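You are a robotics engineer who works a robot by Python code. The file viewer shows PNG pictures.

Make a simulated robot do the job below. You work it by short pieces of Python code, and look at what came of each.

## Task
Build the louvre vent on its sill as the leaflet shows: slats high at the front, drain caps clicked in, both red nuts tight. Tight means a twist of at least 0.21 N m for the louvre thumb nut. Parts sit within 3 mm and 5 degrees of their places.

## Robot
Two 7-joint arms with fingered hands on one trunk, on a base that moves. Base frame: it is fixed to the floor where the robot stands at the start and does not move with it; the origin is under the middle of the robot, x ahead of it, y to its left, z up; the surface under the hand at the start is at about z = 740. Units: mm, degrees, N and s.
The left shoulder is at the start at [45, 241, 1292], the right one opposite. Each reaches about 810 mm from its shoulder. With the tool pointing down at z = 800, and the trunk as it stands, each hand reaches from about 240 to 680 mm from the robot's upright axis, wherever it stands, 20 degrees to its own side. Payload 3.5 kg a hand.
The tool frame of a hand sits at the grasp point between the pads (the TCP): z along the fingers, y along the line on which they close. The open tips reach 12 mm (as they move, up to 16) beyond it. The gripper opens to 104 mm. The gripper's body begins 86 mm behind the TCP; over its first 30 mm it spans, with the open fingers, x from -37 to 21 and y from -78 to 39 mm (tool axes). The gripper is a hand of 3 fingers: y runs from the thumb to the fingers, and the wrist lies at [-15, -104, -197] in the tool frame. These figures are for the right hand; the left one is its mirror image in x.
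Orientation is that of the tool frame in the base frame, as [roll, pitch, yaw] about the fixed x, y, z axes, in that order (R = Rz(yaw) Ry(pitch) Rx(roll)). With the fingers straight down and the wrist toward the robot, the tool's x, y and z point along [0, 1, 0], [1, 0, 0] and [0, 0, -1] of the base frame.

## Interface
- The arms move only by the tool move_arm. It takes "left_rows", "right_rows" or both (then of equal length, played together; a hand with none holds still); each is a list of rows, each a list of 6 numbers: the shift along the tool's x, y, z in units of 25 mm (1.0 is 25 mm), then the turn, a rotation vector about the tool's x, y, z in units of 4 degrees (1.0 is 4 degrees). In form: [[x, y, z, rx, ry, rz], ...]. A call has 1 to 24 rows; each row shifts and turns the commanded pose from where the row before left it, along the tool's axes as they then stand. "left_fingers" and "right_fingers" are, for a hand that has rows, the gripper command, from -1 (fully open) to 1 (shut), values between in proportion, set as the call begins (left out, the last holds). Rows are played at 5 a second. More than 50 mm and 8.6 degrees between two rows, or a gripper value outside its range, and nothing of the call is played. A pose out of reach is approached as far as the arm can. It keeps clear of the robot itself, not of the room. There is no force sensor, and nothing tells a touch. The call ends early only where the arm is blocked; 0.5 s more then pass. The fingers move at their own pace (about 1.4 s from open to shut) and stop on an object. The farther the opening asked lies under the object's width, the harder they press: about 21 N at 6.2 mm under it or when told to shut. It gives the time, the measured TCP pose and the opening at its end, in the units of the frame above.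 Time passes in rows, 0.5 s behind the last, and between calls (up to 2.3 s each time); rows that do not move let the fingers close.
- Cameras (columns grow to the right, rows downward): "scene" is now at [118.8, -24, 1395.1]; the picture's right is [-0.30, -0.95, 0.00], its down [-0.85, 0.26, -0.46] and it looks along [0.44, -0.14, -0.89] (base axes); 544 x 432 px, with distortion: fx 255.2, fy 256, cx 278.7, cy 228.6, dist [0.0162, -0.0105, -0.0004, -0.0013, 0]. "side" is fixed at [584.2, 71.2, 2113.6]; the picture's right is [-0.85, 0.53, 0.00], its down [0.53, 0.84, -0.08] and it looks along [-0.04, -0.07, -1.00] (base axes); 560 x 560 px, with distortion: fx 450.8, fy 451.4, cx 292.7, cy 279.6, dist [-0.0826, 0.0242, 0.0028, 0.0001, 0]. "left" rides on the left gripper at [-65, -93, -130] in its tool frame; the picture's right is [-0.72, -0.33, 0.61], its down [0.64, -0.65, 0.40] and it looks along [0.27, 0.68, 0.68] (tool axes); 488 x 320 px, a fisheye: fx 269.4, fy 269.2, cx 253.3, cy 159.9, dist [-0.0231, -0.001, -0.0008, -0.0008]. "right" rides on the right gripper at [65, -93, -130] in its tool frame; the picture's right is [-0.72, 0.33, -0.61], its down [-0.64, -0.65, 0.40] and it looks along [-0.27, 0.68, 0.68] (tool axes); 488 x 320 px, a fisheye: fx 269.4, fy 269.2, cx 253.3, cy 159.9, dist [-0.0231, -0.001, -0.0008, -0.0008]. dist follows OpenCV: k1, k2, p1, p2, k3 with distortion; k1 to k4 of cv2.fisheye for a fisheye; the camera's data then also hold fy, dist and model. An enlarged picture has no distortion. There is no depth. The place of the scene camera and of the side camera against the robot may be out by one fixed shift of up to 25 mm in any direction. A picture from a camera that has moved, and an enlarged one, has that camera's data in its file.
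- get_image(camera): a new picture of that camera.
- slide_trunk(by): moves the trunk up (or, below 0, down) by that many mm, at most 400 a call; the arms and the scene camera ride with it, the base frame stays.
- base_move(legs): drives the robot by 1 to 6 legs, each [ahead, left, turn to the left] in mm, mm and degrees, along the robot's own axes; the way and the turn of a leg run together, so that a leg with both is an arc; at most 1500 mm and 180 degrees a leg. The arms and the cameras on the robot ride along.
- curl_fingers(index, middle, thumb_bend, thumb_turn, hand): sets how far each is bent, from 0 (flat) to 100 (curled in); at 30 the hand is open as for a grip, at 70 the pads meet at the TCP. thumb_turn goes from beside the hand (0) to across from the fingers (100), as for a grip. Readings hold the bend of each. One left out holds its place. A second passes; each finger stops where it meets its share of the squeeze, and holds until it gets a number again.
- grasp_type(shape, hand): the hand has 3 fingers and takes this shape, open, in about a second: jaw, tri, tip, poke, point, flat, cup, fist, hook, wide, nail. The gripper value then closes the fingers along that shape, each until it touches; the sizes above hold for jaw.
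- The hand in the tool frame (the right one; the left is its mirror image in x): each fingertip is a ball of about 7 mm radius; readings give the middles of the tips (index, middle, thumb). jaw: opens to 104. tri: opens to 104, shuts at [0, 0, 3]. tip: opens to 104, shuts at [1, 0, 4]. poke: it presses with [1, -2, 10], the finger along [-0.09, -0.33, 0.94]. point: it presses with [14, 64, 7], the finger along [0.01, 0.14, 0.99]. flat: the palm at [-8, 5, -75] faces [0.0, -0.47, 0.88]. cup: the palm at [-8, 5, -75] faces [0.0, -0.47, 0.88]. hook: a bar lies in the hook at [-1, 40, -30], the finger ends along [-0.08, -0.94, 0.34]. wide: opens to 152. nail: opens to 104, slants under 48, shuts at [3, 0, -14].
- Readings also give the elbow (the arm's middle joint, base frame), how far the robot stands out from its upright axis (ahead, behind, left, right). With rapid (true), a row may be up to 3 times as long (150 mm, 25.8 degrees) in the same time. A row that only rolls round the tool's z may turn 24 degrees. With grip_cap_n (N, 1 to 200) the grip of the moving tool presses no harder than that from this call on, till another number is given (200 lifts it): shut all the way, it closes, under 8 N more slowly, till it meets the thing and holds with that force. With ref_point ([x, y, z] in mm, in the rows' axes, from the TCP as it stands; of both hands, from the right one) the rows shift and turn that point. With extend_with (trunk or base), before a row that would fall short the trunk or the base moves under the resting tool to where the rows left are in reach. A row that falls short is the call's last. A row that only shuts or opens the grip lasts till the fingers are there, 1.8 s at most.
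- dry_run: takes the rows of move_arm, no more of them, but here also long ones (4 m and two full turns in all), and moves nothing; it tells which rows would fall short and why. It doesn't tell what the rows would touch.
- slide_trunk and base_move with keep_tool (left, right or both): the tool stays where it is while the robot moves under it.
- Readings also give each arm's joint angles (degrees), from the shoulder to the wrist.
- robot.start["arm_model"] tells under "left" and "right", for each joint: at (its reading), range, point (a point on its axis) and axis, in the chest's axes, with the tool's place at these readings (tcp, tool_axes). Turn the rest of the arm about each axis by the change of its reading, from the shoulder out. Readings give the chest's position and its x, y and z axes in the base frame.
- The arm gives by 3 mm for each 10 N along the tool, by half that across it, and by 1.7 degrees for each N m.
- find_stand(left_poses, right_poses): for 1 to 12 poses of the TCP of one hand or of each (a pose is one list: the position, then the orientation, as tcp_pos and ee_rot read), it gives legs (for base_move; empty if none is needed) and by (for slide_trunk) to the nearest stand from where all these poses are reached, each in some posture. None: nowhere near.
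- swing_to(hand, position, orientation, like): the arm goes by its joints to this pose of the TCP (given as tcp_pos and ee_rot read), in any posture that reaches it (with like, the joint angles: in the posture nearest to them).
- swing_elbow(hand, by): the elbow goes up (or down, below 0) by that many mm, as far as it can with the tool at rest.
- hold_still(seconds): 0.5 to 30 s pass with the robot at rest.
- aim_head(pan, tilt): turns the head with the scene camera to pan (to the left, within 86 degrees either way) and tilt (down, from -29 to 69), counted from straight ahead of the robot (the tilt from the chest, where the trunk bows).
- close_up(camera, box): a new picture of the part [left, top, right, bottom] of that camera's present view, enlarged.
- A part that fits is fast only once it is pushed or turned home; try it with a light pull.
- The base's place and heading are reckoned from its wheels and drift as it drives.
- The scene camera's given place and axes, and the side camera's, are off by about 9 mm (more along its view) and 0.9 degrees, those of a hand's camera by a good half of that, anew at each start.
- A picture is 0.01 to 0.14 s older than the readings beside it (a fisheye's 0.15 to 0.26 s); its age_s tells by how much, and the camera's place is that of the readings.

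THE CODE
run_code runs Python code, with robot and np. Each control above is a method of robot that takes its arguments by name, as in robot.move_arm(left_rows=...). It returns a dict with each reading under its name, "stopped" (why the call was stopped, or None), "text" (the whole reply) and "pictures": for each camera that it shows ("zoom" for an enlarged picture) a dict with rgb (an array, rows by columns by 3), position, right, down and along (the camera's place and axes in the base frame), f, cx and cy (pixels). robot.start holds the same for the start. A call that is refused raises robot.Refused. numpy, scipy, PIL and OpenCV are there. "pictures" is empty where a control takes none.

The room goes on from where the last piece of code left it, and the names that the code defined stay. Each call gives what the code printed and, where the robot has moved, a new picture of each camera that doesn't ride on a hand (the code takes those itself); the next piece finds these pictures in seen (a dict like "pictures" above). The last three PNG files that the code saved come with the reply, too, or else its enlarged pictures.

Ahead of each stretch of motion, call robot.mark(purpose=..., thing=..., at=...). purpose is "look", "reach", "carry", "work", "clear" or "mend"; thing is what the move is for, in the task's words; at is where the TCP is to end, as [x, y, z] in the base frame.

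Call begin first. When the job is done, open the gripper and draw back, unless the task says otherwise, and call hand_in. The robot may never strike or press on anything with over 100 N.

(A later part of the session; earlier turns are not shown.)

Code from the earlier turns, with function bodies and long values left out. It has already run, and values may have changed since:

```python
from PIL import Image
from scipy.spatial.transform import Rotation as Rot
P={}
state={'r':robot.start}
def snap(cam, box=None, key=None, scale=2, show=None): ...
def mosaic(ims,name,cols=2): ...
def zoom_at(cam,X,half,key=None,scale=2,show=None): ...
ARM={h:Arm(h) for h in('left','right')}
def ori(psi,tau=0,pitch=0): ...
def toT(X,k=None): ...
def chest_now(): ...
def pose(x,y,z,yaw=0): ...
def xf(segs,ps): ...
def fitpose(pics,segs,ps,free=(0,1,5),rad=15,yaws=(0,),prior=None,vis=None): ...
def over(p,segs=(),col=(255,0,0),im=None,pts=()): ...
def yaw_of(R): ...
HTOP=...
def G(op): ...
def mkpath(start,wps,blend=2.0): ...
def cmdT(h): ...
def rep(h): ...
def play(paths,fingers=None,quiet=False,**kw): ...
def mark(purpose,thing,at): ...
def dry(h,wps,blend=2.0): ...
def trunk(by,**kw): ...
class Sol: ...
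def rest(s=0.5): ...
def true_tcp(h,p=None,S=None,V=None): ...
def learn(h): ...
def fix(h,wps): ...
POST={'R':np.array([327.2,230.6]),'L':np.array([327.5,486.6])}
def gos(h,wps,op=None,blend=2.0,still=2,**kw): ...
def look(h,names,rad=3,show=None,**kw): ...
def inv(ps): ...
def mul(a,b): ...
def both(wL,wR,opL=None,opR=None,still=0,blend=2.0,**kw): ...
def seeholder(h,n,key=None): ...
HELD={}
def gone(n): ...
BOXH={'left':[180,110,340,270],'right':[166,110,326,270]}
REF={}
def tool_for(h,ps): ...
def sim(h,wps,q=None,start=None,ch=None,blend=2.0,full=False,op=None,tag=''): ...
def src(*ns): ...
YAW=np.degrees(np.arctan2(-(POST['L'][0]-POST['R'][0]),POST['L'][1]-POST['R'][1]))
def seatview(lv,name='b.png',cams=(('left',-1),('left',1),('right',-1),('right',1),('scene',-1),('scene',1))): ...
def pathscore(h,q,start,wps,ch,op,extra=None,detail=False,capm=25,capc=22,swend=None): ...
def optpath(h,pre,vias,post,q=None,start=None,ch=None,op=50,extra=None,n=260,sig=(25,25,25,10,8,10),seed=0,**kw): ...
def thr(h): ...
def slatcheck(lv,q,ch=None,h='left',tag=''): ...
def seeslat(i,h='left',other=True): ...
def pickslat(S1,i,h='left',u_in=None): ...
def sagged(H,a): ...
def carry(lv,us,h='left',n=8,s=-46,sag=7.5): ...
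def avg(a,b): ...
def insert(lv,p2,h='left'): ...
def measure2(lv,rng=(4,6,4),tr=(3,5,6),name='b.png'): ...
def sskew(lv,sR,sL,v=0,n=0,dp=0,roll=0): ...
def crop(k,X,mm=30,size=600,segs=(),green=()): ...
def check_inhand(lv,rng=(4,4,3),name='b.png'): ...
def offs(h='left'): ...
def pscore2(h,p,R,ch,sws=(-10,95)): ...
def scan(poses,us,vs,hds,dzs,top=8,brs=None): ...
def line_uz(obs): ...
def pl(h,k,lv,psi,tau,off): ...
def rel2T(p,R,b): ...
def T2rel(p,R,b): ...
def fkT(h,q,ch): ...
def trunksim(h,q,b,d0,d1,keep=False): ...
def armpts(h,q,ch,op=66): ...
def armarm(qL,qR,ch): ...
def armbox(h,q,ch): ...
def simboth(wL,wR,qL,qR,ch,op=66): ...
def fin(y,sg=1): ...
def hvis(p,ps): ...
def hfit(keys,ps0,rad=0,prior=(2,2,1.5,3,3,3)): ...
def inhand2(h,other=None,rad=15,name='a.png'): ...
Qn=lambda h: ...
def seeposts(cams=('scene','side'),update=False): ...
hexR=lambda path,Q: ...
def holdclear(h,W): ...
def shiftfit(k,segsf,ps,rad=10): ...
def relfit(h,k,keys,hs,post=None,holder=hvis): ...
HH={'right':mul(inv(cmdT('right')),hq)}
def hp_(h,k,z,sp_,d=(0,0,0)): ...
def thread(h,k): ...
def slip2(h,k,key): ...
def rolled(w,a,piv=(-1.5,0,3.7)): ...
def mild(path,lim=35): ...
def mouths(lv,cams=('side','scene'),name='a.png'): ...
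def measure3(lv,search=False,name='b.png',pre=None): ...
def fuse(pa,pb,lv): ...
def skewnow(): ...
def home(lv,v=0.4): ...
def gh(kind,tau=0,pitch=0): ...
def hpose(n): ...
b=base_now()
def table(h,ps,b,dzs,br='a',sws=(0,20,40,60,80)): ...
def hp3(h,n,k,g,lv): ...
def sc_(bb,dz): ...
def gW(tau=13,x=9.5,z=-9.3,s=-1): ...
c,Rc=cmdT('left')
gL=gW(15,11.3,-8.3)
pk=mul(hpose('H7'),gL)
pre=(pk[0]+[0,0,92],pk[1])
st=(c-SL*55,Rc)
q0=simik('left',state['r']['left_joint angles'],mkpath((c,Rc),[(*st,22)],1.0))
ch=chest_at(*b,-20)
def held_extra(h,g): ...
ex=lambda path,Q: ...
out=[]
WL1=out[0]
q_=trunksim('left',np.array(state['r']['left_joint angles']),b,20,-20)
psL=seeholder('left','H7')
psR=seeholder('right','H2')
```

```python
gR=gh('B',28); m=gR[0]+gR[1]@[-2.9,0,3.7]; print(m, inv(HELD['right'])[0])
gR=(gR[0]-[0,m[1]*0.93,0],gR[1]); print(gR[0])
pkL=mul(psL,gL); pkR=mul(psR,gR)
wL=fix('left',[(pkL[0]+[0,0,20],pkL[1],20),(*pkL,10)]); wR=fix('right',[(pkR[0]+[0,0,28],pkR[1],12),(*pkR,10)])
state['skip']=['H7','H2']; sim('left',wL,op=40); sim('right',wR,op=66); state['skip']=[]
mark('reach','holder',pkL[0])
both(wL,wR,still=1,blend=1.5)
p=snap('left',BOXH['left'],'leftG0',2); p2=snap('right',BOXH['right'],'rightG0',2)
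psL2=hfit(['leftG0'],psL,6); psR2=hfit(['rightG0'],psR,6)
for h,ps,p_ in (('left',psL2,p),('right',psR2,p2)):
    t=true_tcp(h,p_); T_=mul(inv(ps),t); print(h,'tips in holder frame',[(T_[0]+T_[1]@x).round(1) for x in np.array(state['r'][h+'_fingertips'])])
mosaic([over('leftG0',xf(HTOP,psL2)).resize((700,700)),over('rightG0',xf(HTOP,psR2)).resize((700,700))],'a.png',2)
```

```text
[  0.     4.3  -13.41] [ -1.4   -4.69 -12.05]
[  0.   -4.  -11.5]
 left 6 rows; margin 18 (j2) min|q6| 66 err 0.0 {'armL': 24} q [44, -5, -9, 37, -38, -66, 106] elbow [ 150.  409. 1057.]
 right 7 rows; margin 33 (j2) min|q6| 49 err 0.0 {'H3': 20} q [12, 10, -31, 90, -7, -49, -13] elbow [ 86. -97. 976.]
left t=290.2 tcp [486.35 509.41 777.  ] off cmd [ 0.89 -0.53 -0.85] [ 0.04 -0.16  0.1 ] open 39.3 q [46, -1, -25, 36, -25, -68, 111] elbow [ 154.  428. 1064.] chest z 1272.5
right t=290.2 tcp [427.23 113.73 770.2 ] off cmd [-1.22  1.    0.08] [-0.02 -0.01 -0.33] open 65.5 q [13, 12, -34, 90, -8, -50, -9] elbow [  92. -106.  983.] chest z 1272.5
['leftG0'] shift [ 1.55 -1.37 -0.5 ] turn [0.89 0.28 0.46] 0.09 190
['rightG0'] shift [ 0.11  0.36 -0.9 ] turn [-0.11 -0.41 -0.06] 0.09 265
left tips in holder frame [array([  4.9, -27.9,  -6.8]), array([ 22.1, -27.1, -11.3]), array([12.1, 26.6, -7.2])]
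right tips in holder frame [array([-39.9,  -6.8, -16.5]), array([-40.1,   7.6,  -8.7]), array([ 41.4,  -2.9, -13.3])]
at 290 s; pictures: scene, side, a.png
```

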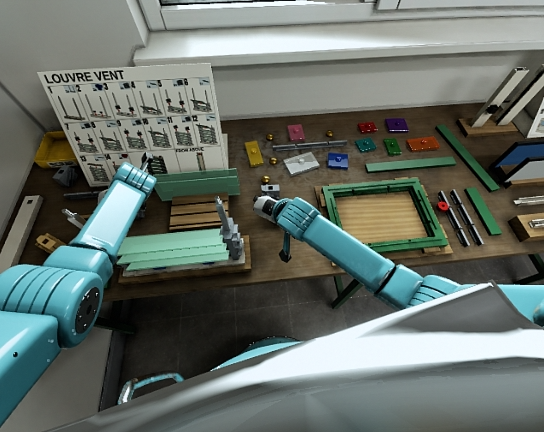

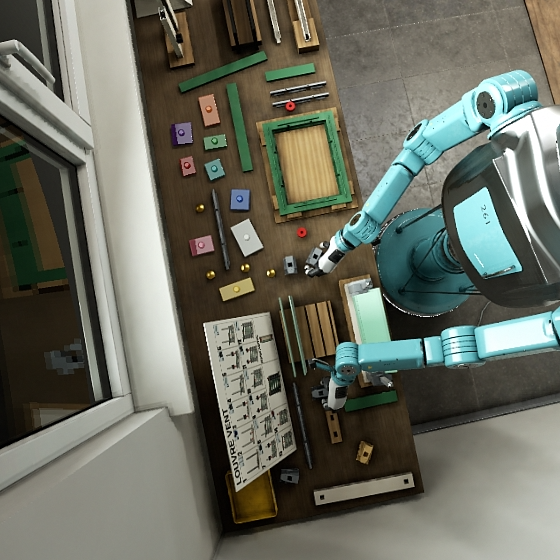

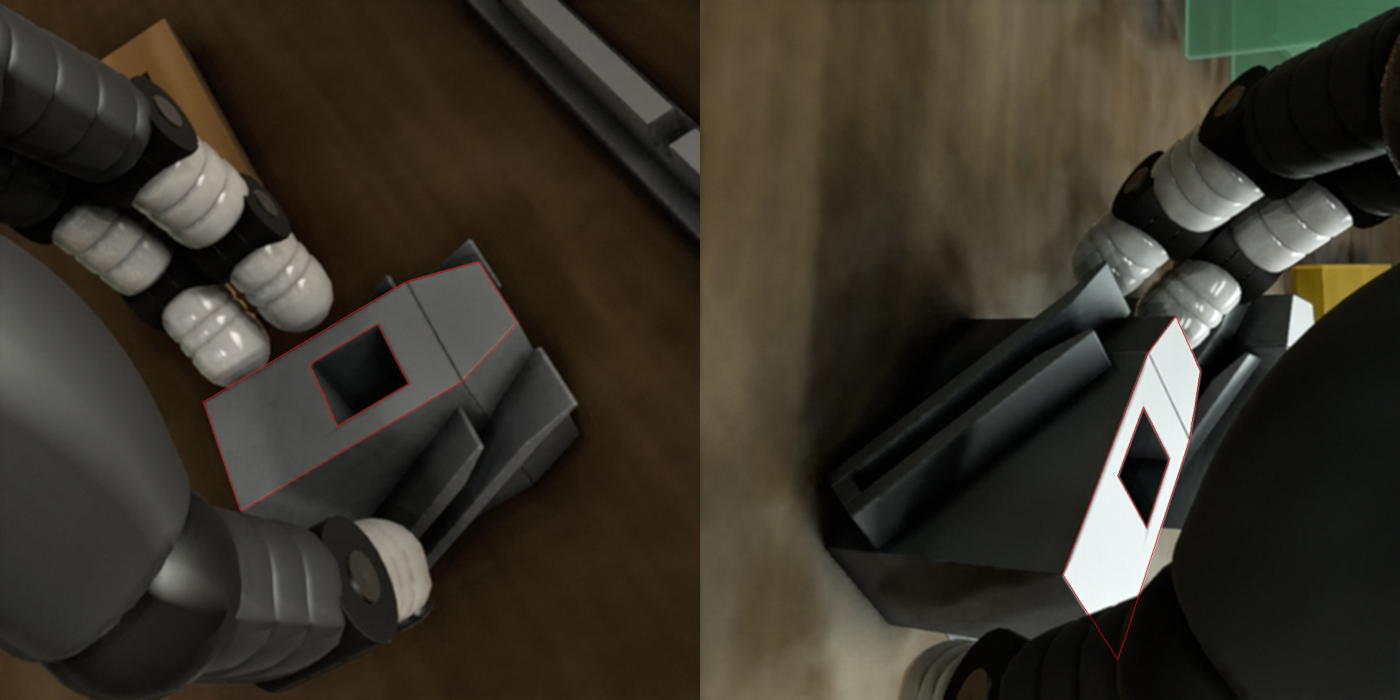

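```python
play({'left':[cmdT('left')],'right':[cmdT('right')]},{'left':1.0,'right':1.0},grip_cap_n=11)
ims=[]
for h,ps0,n in (('left',psL2,'H7'),('right',psR2,'H2')):
    p=snap(h,BOXH[h],h+'G',2); ps=hfit([h+'G'],ps0,10); t=true_tcp(h,p); HELD[h]=mul(inv(t),ps); REF[h]=(np.zeros(3),np.eye(3)); gone(n); T_=inv(HELD[h])
    print(h,'tips',[(T_[0]+T_[1]@x).round(1) for x in np.array(state['r'][h+'_fingertips'])]); ims.append(over(h+'G',xf(HTOP,ps)).resize((700,700)))
mosaic(ims,'a.png',2)
```

```text
left t=291.9 tcp [486.12 509.43 776.8 ] off cmd [ 0.67 -0.51 -1.05] [ 0.14 -0.17  0.13] open 19.5 q [46, -1, -25, 36, -25, -68, 111] elbow [ 154.  428. 1064.] chest z 1272.5
right t=291.9 tcp [427.11 113.47 770.4 ] off cmd [-1.33  0.75  0.28] [-0.02 -0.01 -0.33] open 46.1 q [13, 12, -34, 90, -8, -50, -9] elbow [  92. -106.  983.] chest z 1272.5
['leftG'] shift [-0.27 -0.56  1.21] turn [-2.91  0.35  0.77] 0.15 195
left tips [array([  4.9, -18. ,  -7.1]), array([ 21.6, -16.3, -12.3]), array([12.4, 16.2, -8.7])]
['rightG'] shift [-0.91 -1.91  1.31] turn [-0.38 -0.8  -1.67] 0.09 250
right tips [array([-30.3,  -9.1, -18.1]), array([-32.4,   6. , -10.3]), array([ 31.5,  -3.5, -13.7])]
at 292 s; pictures: scene, side, a.png
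```

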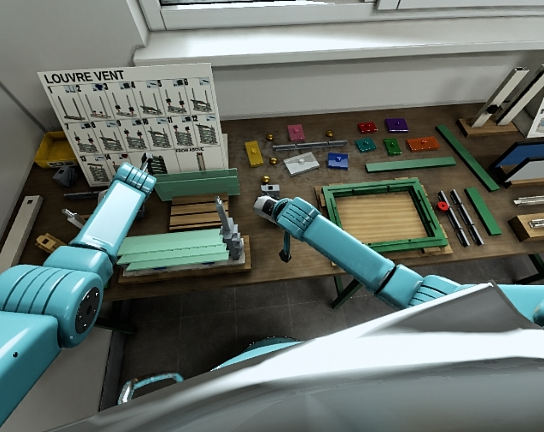

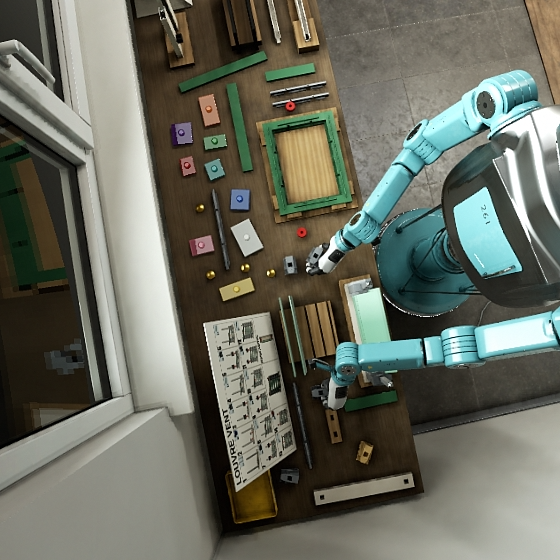

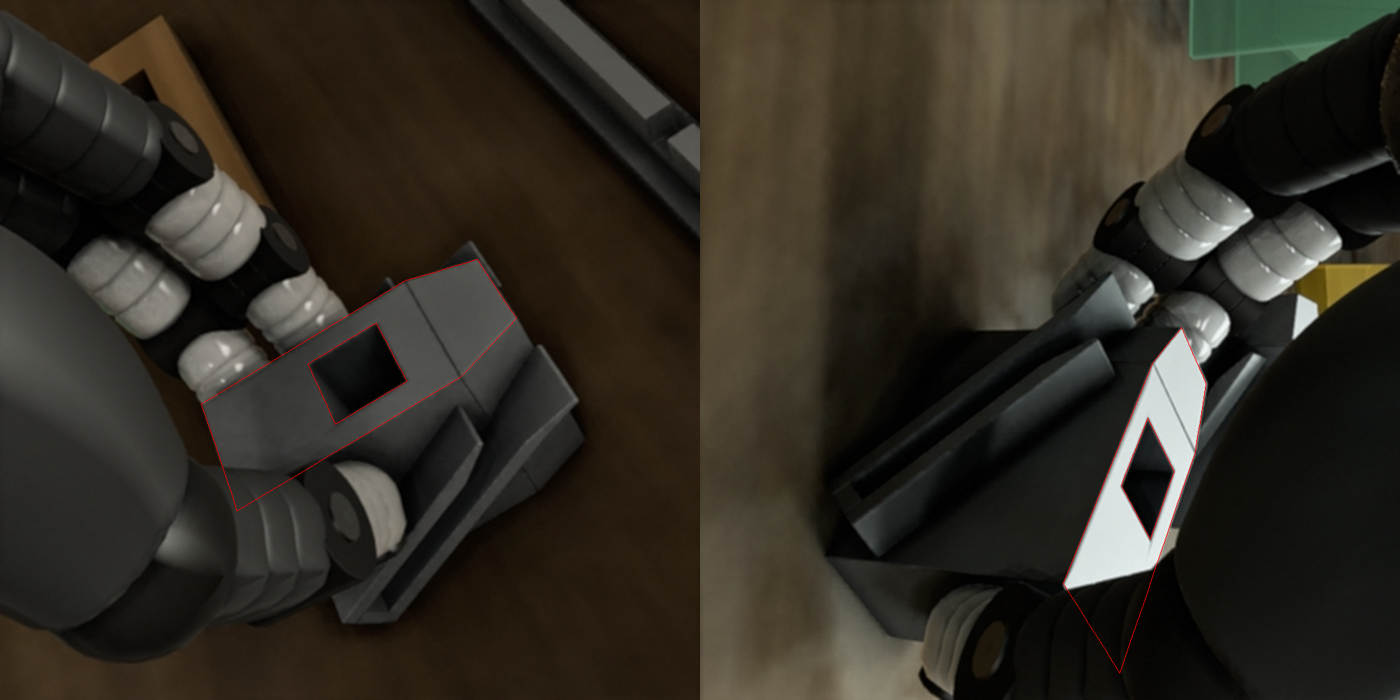

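```python
ps,e,c_=fitpose(['leftG'],HTOP,psL2[0:1]+(psL[1],) if False else (psL2[0],psL[1]),free=(0,1,2,5),rad=3); print(ps[0]-psL2[0],yaw_of(ps[1]),e)
HELD['left']=mul(inv(true_tcp('left',P['leftG'])),ps)
ch=chest_now(); qL=np.array(state['r']['left_joint angles']); qR=np.array(state['r']['right_joint angles'])
lpL=tool_for('left',pose(*POST['L'],1068,YAW)); lpR=tool_for('right',pose(*POST['R'],1068,YAW))
cL=cmdT('left'); cR=cmdT('right'); exL=held_extra('left',inv(HELD['left'])); exR=held_extra('right',inv(HELD['right']))
candL=[]
for sd,v in enumerate(([(475,495,960,60,5,10),(420,490,1075,-10,-5,15),(365,487,1085,-65,-10,10)],[(460,470,960,45,15,20),(385,495,1100,-50,-20,18)])):
    W,qe=optpath('left',[(cL[0]+[0,0,50],cL[1],25)],v,[(*lpL,25)],q=qL,start=cL,ch=ch,op=22,extra=exL,n=400,seed=sd); candL.append(W)
WR2,qeR=optpath('right',[(cR[0]+[0,0,50],cR[1],25)],[(425, 215, 1040, 110, 45, 10), (335, 240, 1064, 164, 36, 0)],[(*lpR,25)],q=qR,start=cR,ch=ch,op=52,extra=lambda p,Q:min(exR(p,Q),22-2*mild(p,50)),n=300)
for W in candL: simboth(W,WR2,qL,qR,ch,op=30)
```

```text
[-0.33 -0.38  1.28] 176.9063542621362 0.16849479000931752
left score 10.7 {'m': 19, 'q6': 28, 'post': 21, 'torso': 150, 'wall': 143, 'hand': 26, 'err': 0, 'rows': 29, 'jump': 22, 'extra': 22} vias [[446, 450, 935, 65, 24, 11], [496, 507, 1028, -23, -18, 31], [415, 525, 1111, -71, -3, -3]] q [84, 44, -77, 70, 121, -96, -67] 174
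left score 9.9 {'m': 21, 'q6': 27, 'post': 21, 'torso': 160, 'wall': 127, 'hand': 23, 'err': 0, 'rows': 29, 'jump': 22, 'extra': 21} vias [[526, 490, 917, 59, 16, 24], [433, 495, 1090, -52, -36, 20]] q [87, 45, -82, 70, 124, -94, -68] 235
right score 7.2 {'m': 24, 'q6': 30, 'post': 105, 'torso': 122, 'wall': 917, 'hand': 24, 'err': 0, 'rows': 22, 'jump': 14, 'extra': 22} vias [[423, 214, 1010, 97, 45, 25], [336, 208, 1086, 169, 32, -8]] q [77, 20, -70, 85, 116, -91, -115] 208
 left 29 rows; margin 19 (j6) min|q6| 28 err 0.0 {'armL': 16, 'postL': 26} q [84, 44, -75, 70, 120, -96, -67] elbow [ 130.  633. 1234.]
 right 22 rows; margin 23 (j6) min|q6| 30 err 0.0 {} q [77, 20, -70, 85, 115, -92, -115] elbow [ 311.  -96. 1192.]
  arm-arm [214, 208, 164, 104, 70, 90, 120, 158, 207, 258, 253, 246, 228, 200, 187] end 187 {'llouvre': 34}
 left 30 rows; margin 21 (j6) min|q6| 27 err 0.0 {'armL': 16, 'postL': 22} q [87, 45, -81, 70, 123, -94, -68] elbow [ 130.  634. 1244.]
 right 22 rows; margin 23 (j6) min|q6| 30 err 0.0 {} q [77, 20, -70, 85, 115, -92, -115] elbow [ 311.  -96. 1192.]
  arm-arm [214, 208, 164, 111, 74, 79, 103, 137, 179, 225, 220, 208, 199, 193, 188] end 187 {'llouvre': 34}
at 292 s; pictures: none, as the robot has not moved
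```

```python
for v in ([(490,500,925,62,14,20),(425,495,1090,-52,-33,20)],[(490,500,925,62,14,24),(430,495,1090,-52,-36,24)],[(485,495,940,50,10,28),(420,495,1095,-55,-36,22)]):
    W=[(cL[0]+[0,0,50],cL[1],25)]+[(np.array(x[:3],float),ori(*x[3:])) for x in v]+[(*lpL,25)]
    print(pathscore('left',qL,cL,W,ch,22,exL,True))
WL2=[(cL[0]+[0,0,50],cL[1],25)]+[(np.array(x[:3],float),ori(*x[3:])) for x in [(490,500,925,62,14,24),(430,495,1090,-52,-36,24)]]+[(*lpL,25)]
simboth(WL2,WR2,qL,qR,ch,op=30); dry('left',WL2); dry('right',WR2)
```

```text
(np.float64(11.02572606425844), {'m': 18, 'q6': 30, 'post': 21, 'torso': 160, 'wall': 127, 'hand': 22, 'err': 0, 'rows': 29, 'jump': 20, 'extra': 21}, array([ 82.66,  43.95, -73.24,  70.27, 118.84, -96.97, -66.48]))
(np.float64(14.710482033667482), {'m': 23, 'q6': 22, 'post': 21, 'torso': 159, 'wall': 124, 'hand': 17, 'err': 0, 'rows': 30, 'jump': 27, 'extra': 21}, array([ 89.98,  44.89, -86.36,  70.27, 126.3 , -92.15, -69.56]))
(np.float64(13.906786329130199), {'m': 22, 'q6': 22, 'post': 21, 'torso': 159, 'wall': 122, 'hand': 17, 'err': 0, 'rows': 30, 'jump': 25, 'extra': 22}, array([ 88.5 ,  44.8 , -83.73,  70.27, 124.8 , -93.07, -68.9 ]))
 left 30 rows; margin 22 (j6) min|q6| 22 err 0.0 {'armL': 16, 'postL': 17} q [89, 45, -85, 70, 126, -93, -69] elbow [ 130.  635. 1251.]
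 right 22 rows; margin 23 (j6) min|q6| 30 err 0.0 {} q [77, 20, -70, 85, 115, -92, -115] elbow [ 311.  -96. 1192.]
  arm-arm [214, 208, 164, 109, 75, 84, 111, 145, 186, 230, 220, 209, 200, 193, 188] end 187 {'llouvre': 34}
30 rows: every row is in reach
left fingertips at the last pose, as now bent (base frame): [[474.0, 321.0, 1059.0], [490.0, 317.0, 1054.0], [492.0, 351.0, 1059.0]]
22 rows: every row is in reach
right fingertips at the last pose, as now bent (base frame): [[353.0, 103.0, 1050.0], [357.0, 118.0, 1058.0], [413.0, 87.0, 1054.0]]
at 292 s; pictures: scene, side
```

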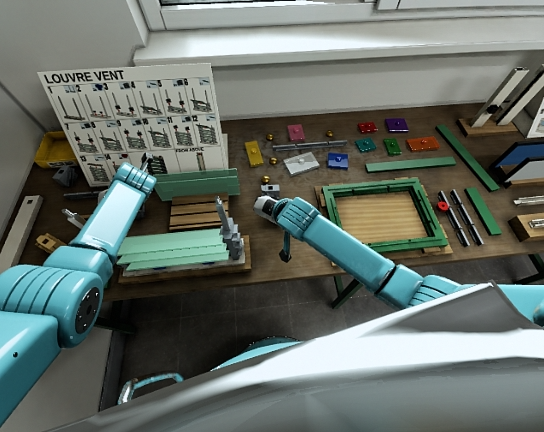

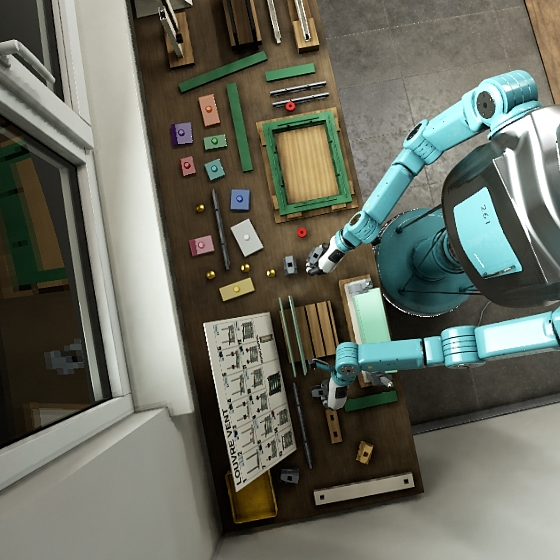

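```python
WL2=[(cL[0]+[0,0,70],cL[1],25)]+[(np.array(x[:3],float),ori(*x[3:])) for x in [(490,500,935,62,14,20),(425,495,1090,-52,-33,20)]]+[(*lpL,25)]
pL=mkpath(cL,WL2); pR=mkpath(cR,WR2); print(len(pL),len(pR)); simboth(WL2,WR2,qL,qR,ch,op=30)
mark('carry','holder',lpL[0])
n0=max(len(pL)-24,5)
play({'left':pL[:n0],'right':pR[:n0]})
ok=True
for h in ARM:
    p=snap(h,BOXH[h],h+'G2',2); ps0=mul(true_tcp(h,p),HELD[h]); ps=hfit([h+'G2'],ps0,12,prior=(1.5,1.5,1.5,2,2,2)); ok&=np.linalg.norm(ps[0]-ps0[0])<3 and state['r'][h+'_opening']>15
if ok:
    play({'left':pL[n0:],'right':pR[n0:]}); rest(0.5)
    inhand2('left',('scene','right'),name='a.png'); inhand2('right',('scene','left'),name='b.png')
```

```text
30 22
 left 30 rows; margin 17 (j6) min|q6| 30 err 0.0 {'armL': 16, 'postL': 28} q [82, 44, -72, 70, 118, -98, -66] elbow [ 130.  632. 1227.]
 right 22 rows; margin 23 (j6) min|q6| 30 err 0.0 {} q [77, 20, -70, 85, 115, -92, -115] elbow [ 311.  -96. 1192.]
  arm-arm [214, 212, 179, 124, 83, 85, 106, 138, 177, 222, 221, 209, 200, 193, 188] end 187 {'llouvre': 34}
left t=293.6 tcp [487.82 505.47 896.1 ] off cmd [-0.14  1.01  0.25] [-0.08 -0.31  0.17] open 19.1 q [37, 7, -29, 75, -27, -84, 91] elbow [ 111.  457. 1030.] chest z 1272.5
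right t=293.6 tcp [424.5  162.77 910.9 ] off cmd [-1.41  1.36 -0.47] [ 0.09 -0.15 -0.25] open 46.1 q [17, 24, -37, 114, 11, -49, -21] elbow [ 118. -159.  999.] chest z 1272.5
['leftG2'] shift [-0.38 -0.28 -0.6 ] turn [-1.45  0.79  1.87] 0.15 194
['rightG2'] shift [ 0.11 -0.32 -0.2 ] turn [ 0.22 -0.63 -0.75] 0.08 245
left t=298.9 tcp [ 338.13  486.4  1061.2 ] off cmd [-1.4   0.51 -0.98] [-0.15  0.03  0.03] open 17.8 q [82, 44, -73, 70, 118, -97, -66] elbow [ 128.  629. 1227.] chest z 1273.3
right t=298.9 tcp [ 324.18  227.04 1058.  ] off cmd [-0.75  0.98  1.66] [-0.13 -0.38 -0.17] open 42.9 q [77, 20, -70, 85, 115, -91, -114] elbow [ 310.  -95. 1191.] chest z 1273.3
['leftG2'] shift [-0.34  0.17 -1.32] turn [ 3.83 -2.85  2.17] 0.09 208
['x0'] shift [ 0.08 -1.82 -0.02] turn [-1.1   0.8   0.09] 0.1 169
['x1'] shift [1.78 0.47 0.66] turn [0.13 1.05 0.31] 0.07 28
['rightG2'] shift [-0.12  1.94  0.05] turn [ 1.86  1.81 -3.08] 0.15 244
['x0'] shift [ 3.44 -0.08 -5.68] turn [ 0.35 -1.92 -0.45] 0.13 99
['x1'] shift [-1.79  2.68  0.94] turn [-0.57  0.19 -1.17] 0.1 191
at 299 s; pictures: scene, side
```

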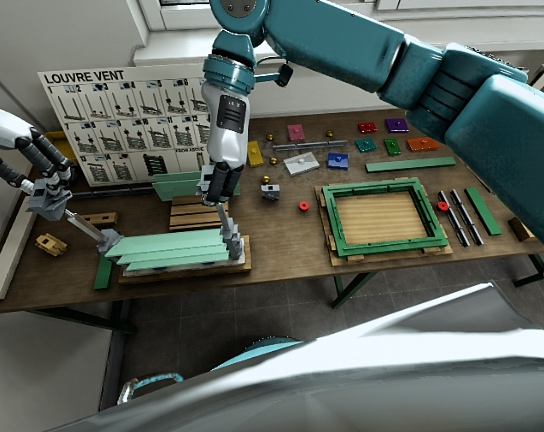

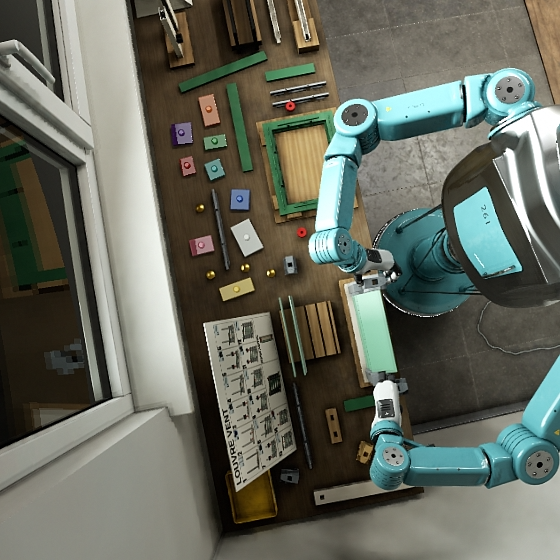

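```python
print(state['r']['left_fingertips'],state['r']['right_fingertips'])
hL=inhand2('left',('scene','right'),name='a.png'); hR=inhand2('right',('scene','left'),name='b.png')
for ps in (hL,hR): print(ps[0],Rot.from_matrix(ps[1]).as_rotvec(degrees=True))
```

```text
[[-5.8, 14.6, 4.5], [10.1, 15.0, 3.7], [0.3, -17.1, 2.2]] [[5.9, 26.9, 3.6], [-12.0, 28.7, 4.4], [0.3, -32.9, 3.2]]
['leftG2'] shift [-0.03 -0.11 -0.18] turn [-0.12  0.17 -0.06] 0.1 201
['x0'] shift [ 0.06 -1.77  0.22] turn [-1.    0.61  0.14] 0.11 170
['x1'] shift [1.84 0.43 0.89] turn [0.2  0.83 0.27] 0.07 28
['rightG2'] shift [ 0.01 -0.    0.  ] turn [-0.01  0.01 -0.01] 0.14 244
['x0'] shift [ 0.76 -0.89 -2.49] turn [-0.58 -1.06 -0.23] 0.1 93
['x1'] shift [-1.8   2.63  0.92] turn [-0.56  0.18 -1.17] 0.1 191
[ 325.71  487.46 1064.77] [ 3.69 -2.78  1.94]
[ 326.02  234.21 1069.1 ] [ 1.72  1.47 -3.47]
at 299 s; pictures: none, as the robot has not moved
```

View a.png

```text
The path a.png is not an absolute path, it should start with `/`. Maybe you meant /a.png?
```

View /workdir/runs/start0/a.png

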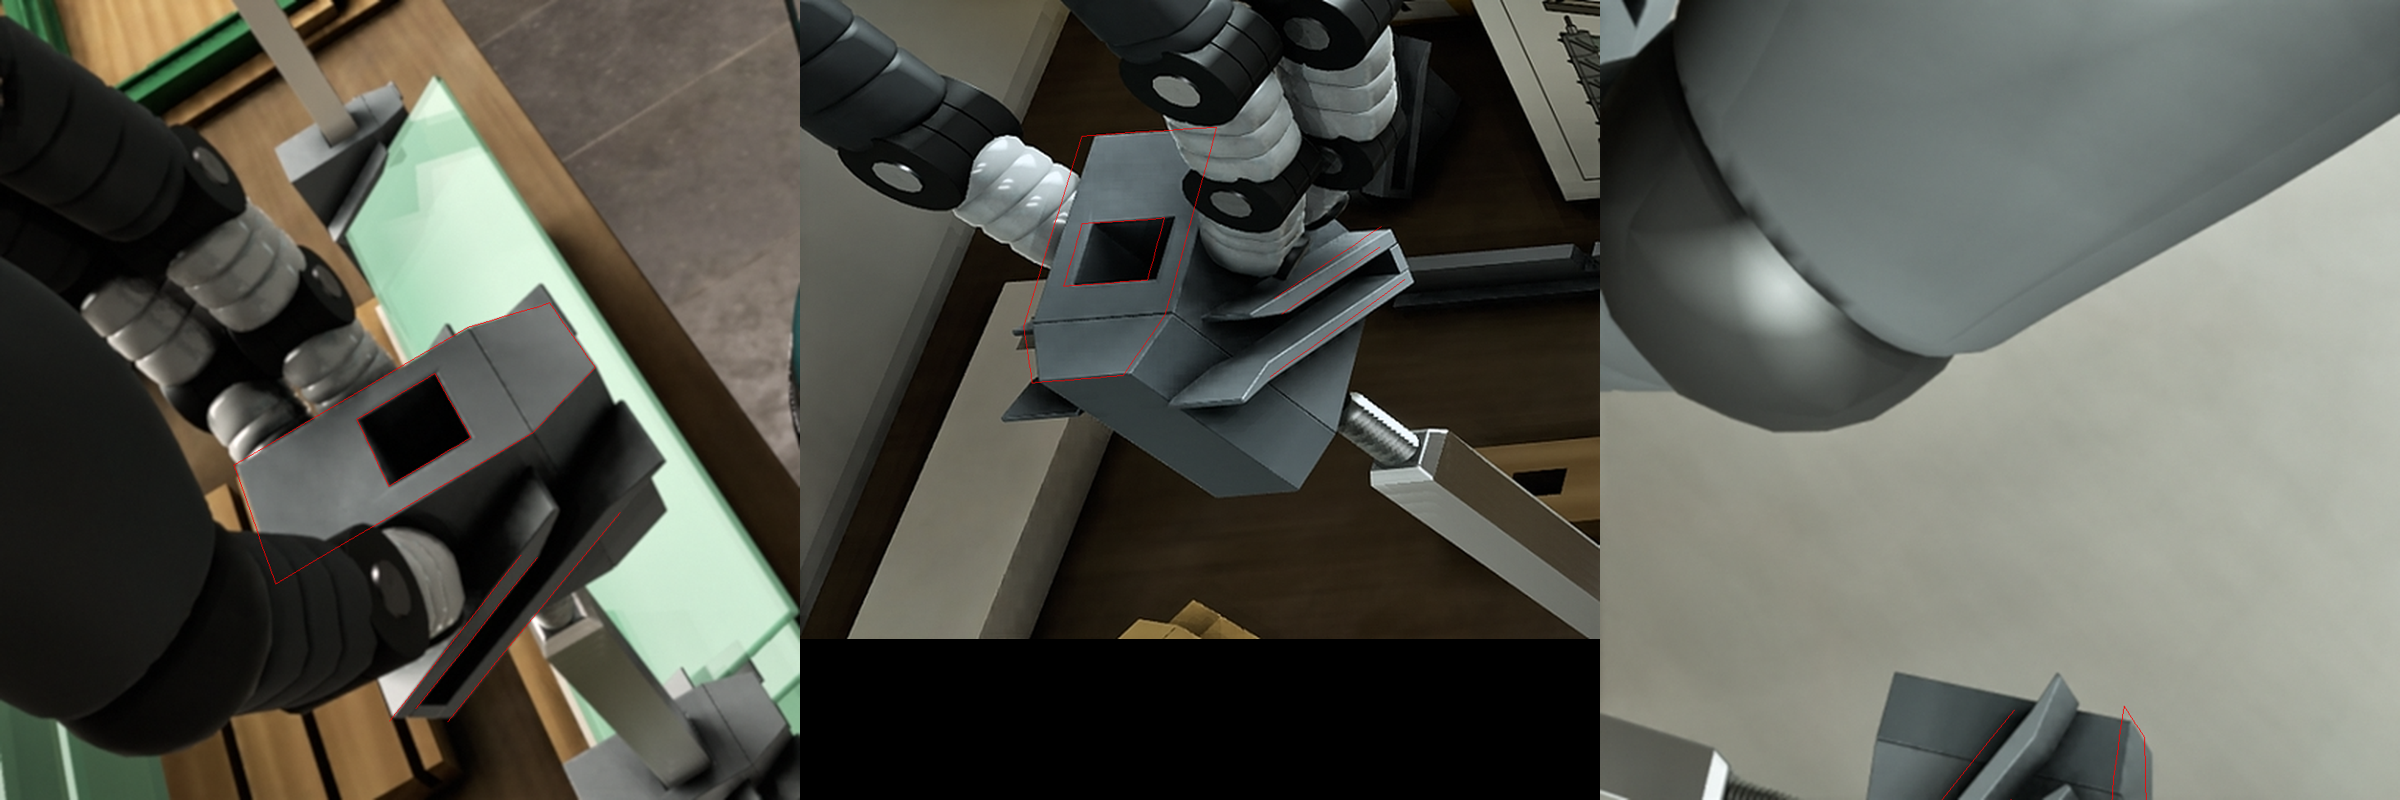

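View /workdir/runs/start0/b.png

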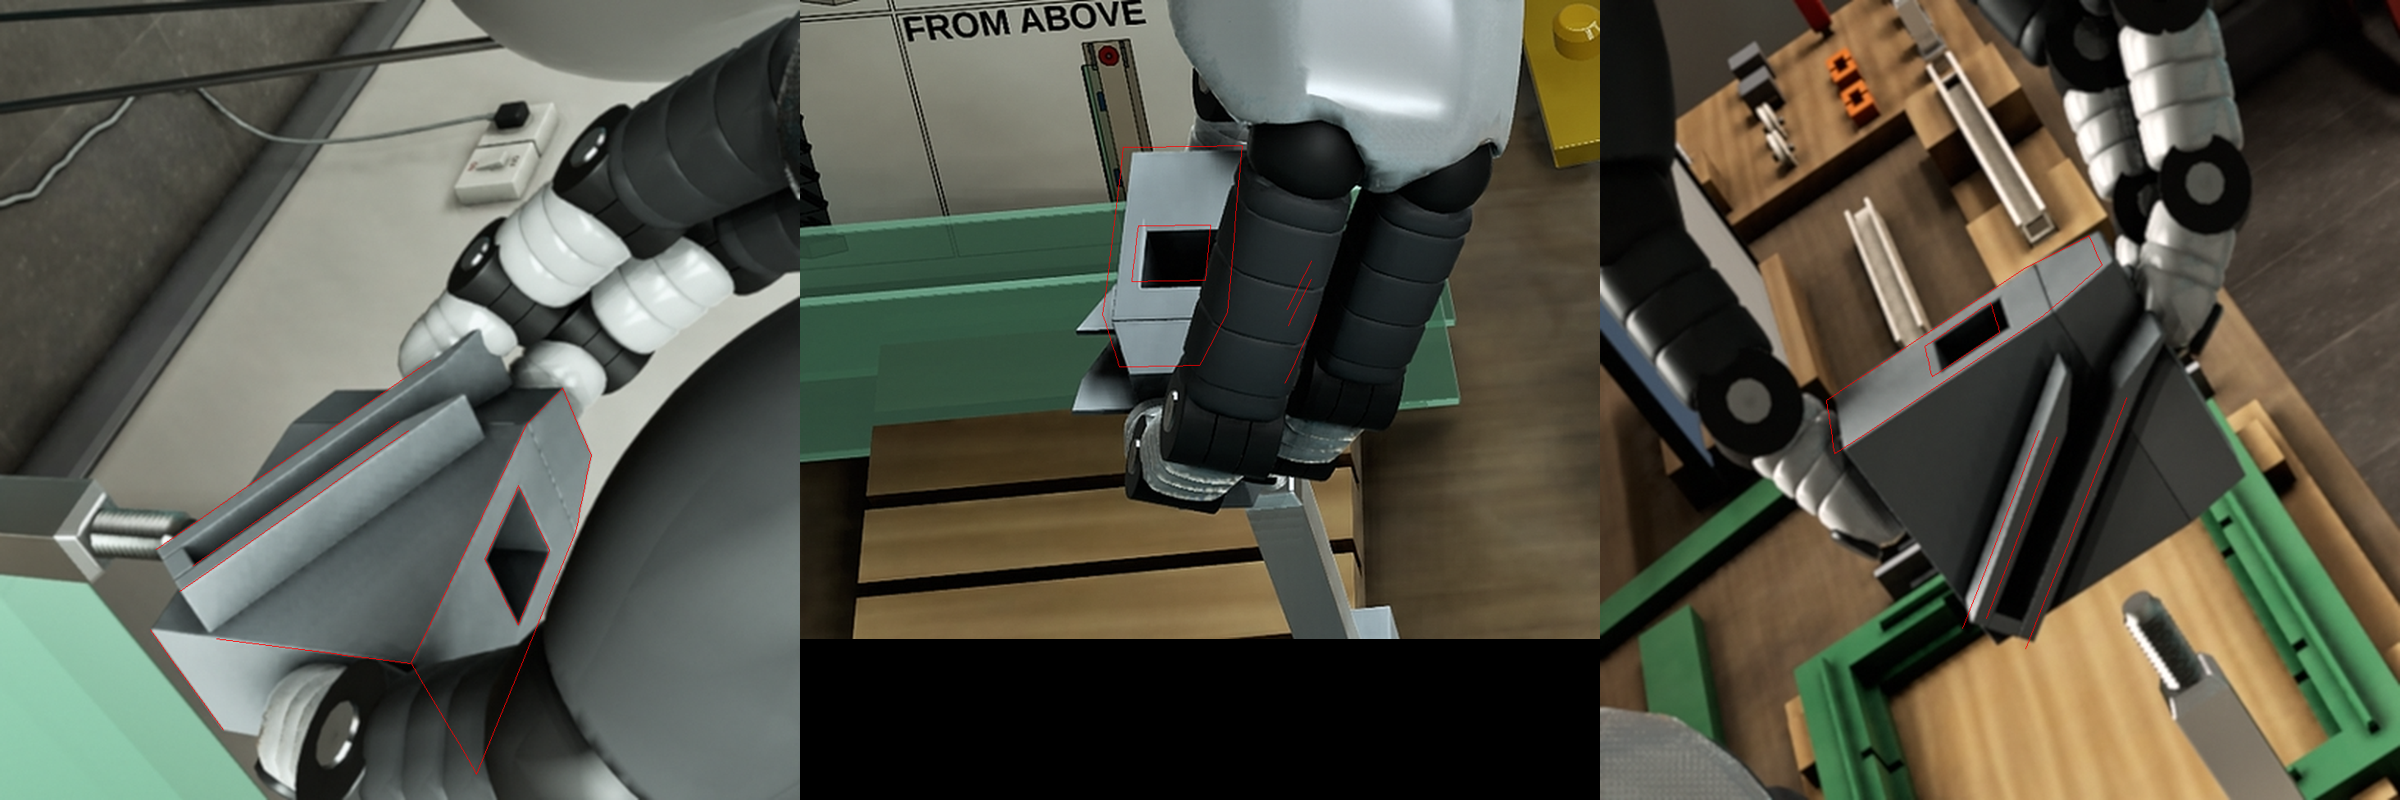

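```python
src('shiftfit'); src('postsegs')
zoom_at('scene',hL[0]-[0,0,45],46,'yL',2); zoom_at('left',hL[0]-[0,0,45],52,'yL2',2); zoom_at('side',hL[0]-[0,0,45],47,'yL3',2)
hL2=relfit('left','L',['yL','yL2'],hL); Image.open('b.png').save('a.png')
zoom_at('left',hR[0]-[0,0,45],41,'yR',2); zoom_at('right',hR[0]-[0,0,45],52,'yR2',2); zoom_at('scene',hR[0]-[0,0,45],46,'yR3',2)
hR2=relfit('right','R',['yR','yR2','yR3'],hR)
print(hL2[0],hR2[0])
```

```text
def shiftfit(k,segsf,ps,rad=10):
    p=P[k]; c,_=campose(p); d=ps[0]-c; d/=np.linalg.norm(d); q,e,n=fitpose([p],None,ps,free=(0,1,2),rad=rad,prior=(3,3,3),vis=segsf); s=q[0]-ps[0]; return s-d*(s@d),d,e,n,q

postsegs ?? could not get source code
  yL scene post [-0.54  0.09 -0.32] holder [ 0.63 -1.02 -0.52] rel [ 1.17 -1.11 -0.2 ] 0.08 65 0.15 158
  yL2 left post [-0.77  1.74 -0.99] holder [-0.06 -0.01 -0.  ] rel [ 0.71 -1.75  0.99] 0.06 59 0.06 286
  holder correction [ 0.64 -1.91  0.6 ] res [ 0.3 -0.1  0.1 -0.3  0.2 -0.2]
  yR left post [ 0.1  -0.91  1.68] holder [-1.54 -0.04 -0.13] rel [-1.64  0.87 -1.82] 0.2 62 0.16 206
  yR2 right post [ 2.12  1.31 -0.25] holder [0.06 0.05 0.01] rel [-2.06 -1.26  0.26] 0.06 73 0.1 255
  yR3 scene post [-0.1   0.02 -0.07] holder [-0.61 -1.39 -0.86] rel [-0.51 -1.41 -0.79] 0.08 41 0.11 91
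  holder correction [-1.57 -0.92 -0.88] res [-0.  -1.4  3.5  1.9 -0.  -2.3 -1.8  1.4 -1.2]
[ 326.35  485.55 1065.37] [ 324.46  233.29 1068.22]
at 299 s; pictures: a.png, b.png
```

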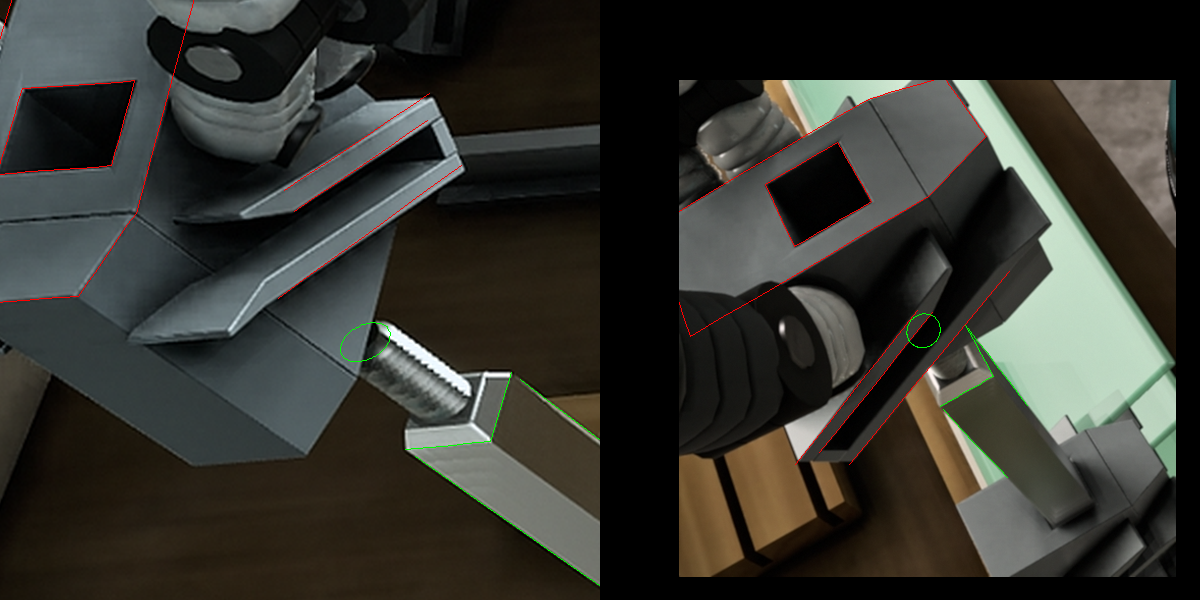

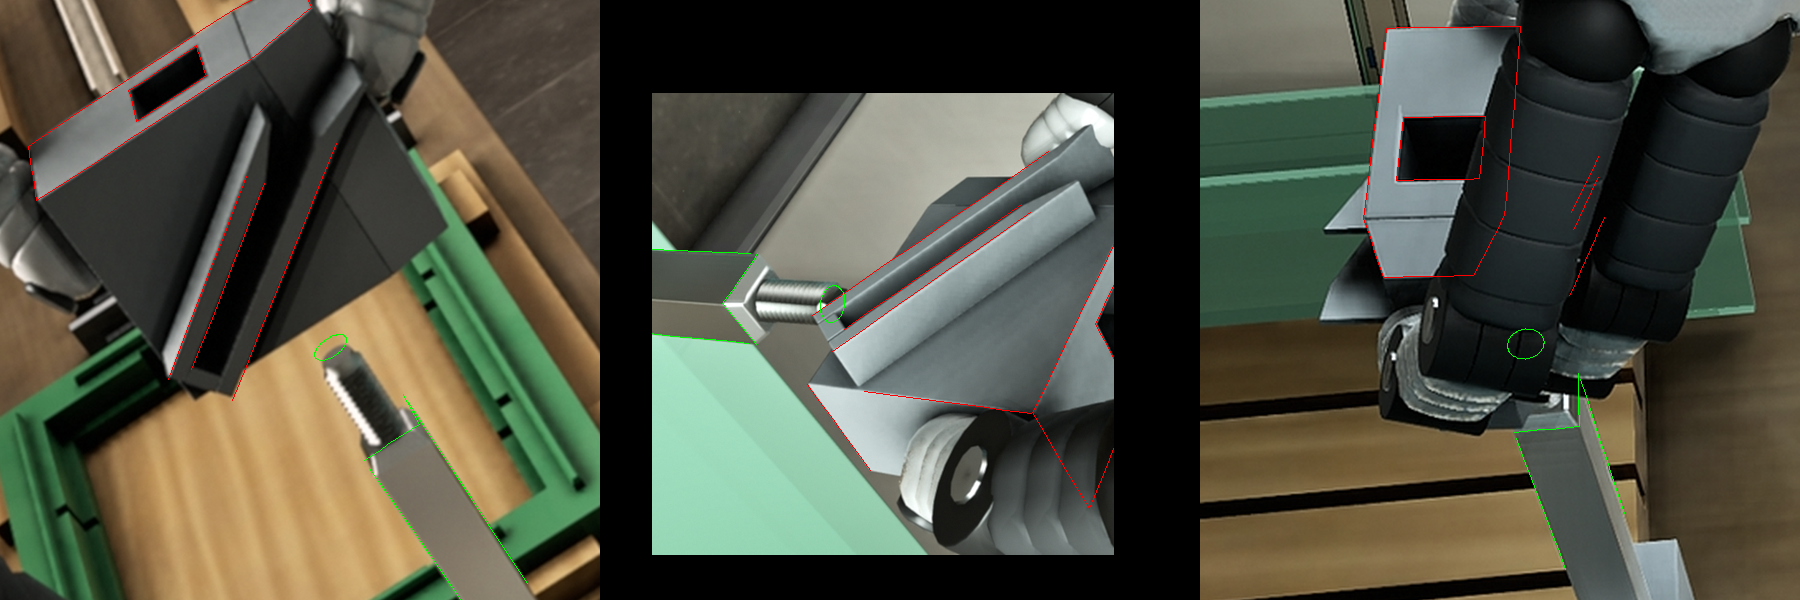

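```python
hR2=(hR[0]+[-1.7,-1.25,-0.3],hR[1])
HH['left']=mul(inv(cmdT('left')),hL2); HH['right']=mul(inv(cmdT('right')),hR2)
wL=thread('left','L'); wR=thread('right','R'); state['skip']=['stackL','stackR']
sim('left',wL+[hp_('left','L',895,14)],op=22); sim('right',wR+[hp_('right','R',895,14)],op=48); state['skip']=[]
mark('carry','holder',hp_('left','L',895.4,1)[0])
both(wL,wR,still=1,blend=1.5)
sL,okL=slip2('left','L','leftP'); sR,okR=slip2('right','R','rightP'); print(okL,okR)
mosaic([over('leftP',xf(HTOP,sL)).resize((700,700)),over('rightP',xf(HTOP,sR)).resize((700,700))],'a.png',2)
```

```text
left 17 rows; margin 14 (j6) min|q6| 94 err 0.0 {'postL': 4, 'louvre': 12} q [71, 35, -76, 51, 116, -94, -85] elbow [ 148.  595. 1173.]
 right 17 rows; margin 21 (j6) min|q6| 87 err 0.0 {'postR': 11, 'louvre': 11} q [67, 16, -77, 74, 106, -87, -130] elbow [ 292.  -79. 1141.]
left t=301.7 tcp [ 340.5   486.33 1015.8 ] off cmd [-0.    0.22 -1.37] [ 0.24 -0.45  0.11] open 17.2 q [77, 40, -72, 62, 118, -98, -75] elbow [ 140.  616. 1205.] chest z 1273.3
right t=301.7 tcp [ 326.75  225.01 1008.3 ] off cmd [-0.97  1.53 -0.48] [ 0.04  0.19 -0.18] open 42.9 q [74, 18, -72, 81, 111, -92, -121] elbow [ 304.  -86. 1173.] chest z 1273.3
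['leftP'] shift [-0.07  0.32 -0.43] turn [-1.5  -0.56  0.46] 0.1 201
left top [ 328.32  488.55 1019.79] off cmd [-0.    0.22 -1.37]
['rightP'] shift [-0.03  0.02  0.05] turn [0.82 0.24 0.07] 0.14 244
right top [ 327.22  232.46 1020.27] off cmd [-0.97  1.53 -0.48]
True True
at 302 s; pictures: scene, side, a.png
```

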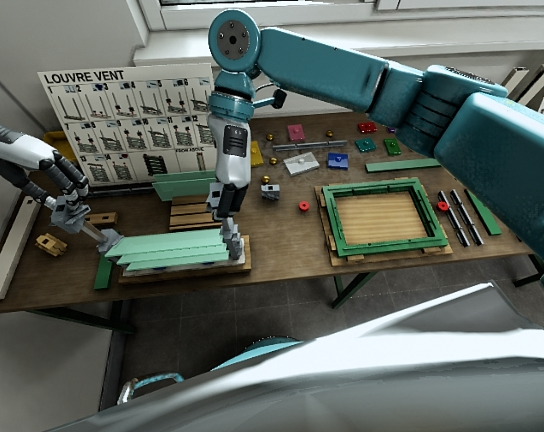

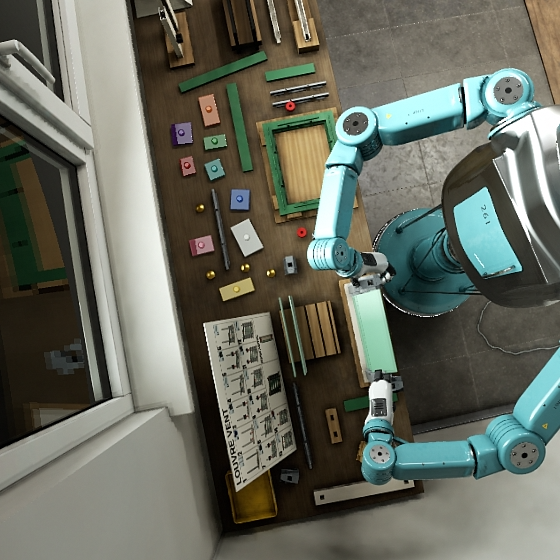

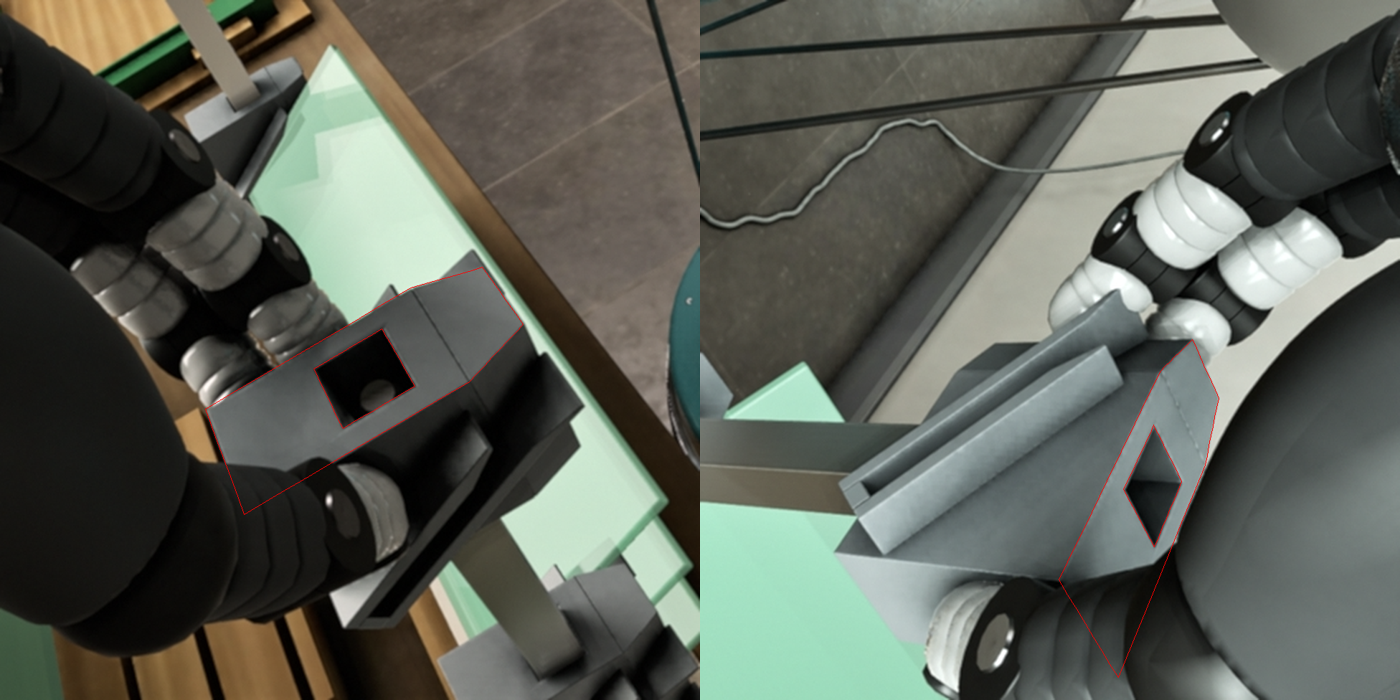

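```python
wL=[hp_('left','L',906,16),hp_('left','L',896,4)]; wR=[hp_('right','R',906,16),hp_('right','R',895.6,4)]
both(wL,wR,still=1,blend=1.5)
sL,okL=slip2('left','L','leftP'); sR,okR=slip2('right','R','rightP'); print(okL,okR)
zoom_at('scene',(*POST['L'],930),46,'x0',2); zoom_at('scene',(*POST['R'],930),46,'x1',2)
mosaic([over('leftP',xf(HTOP,sL)).resize((700,700)),over('rightP',xf(HTOP,sR)).resize((700,700)),crop('x0',np.r_[POST['L'],925],60,700),crop('x1',np.r_[POST['R'],925],60,700)],'a.png',2)
```

```text
left t=303.9 tcp [340.21 486.54 933.9 ] off cmd [-0.29  0.43 -0.27] [ 0.24 -0.45  0.11] open 17.1 q [71, 35, -75, 52, 116, -93, -85] elbow [ 147.  596. 1170.] chest z 1273.7
right t=303.9 tcp [327.53 224.34 926.9 ] off cmd [-0.19  0.86  1.52] [ 0.04  0.19 -0.18] open 42.9 q [67, 16, -77, 74, 106, -87, -130] elbow [ 290.  -80. 1142.] chest z 1273.7
['leftP'] shift [-0.04  0.23 -0.14] turn [-0.68  0.03  0.4 ] 0.1 179
left top [328.12 488.27 937.64] off cmd [-0.29  0.43 -0.27]
['rightP'] shift [ 0.07 -0.1   0.19] turn [0.85 0.19 0.22] 0.15 229
right top [328.56 231.61 938.4 ] off cmd [-0.19  0.86  1.52]
True True
at 304 s; pictures: scene, side, a.png
```

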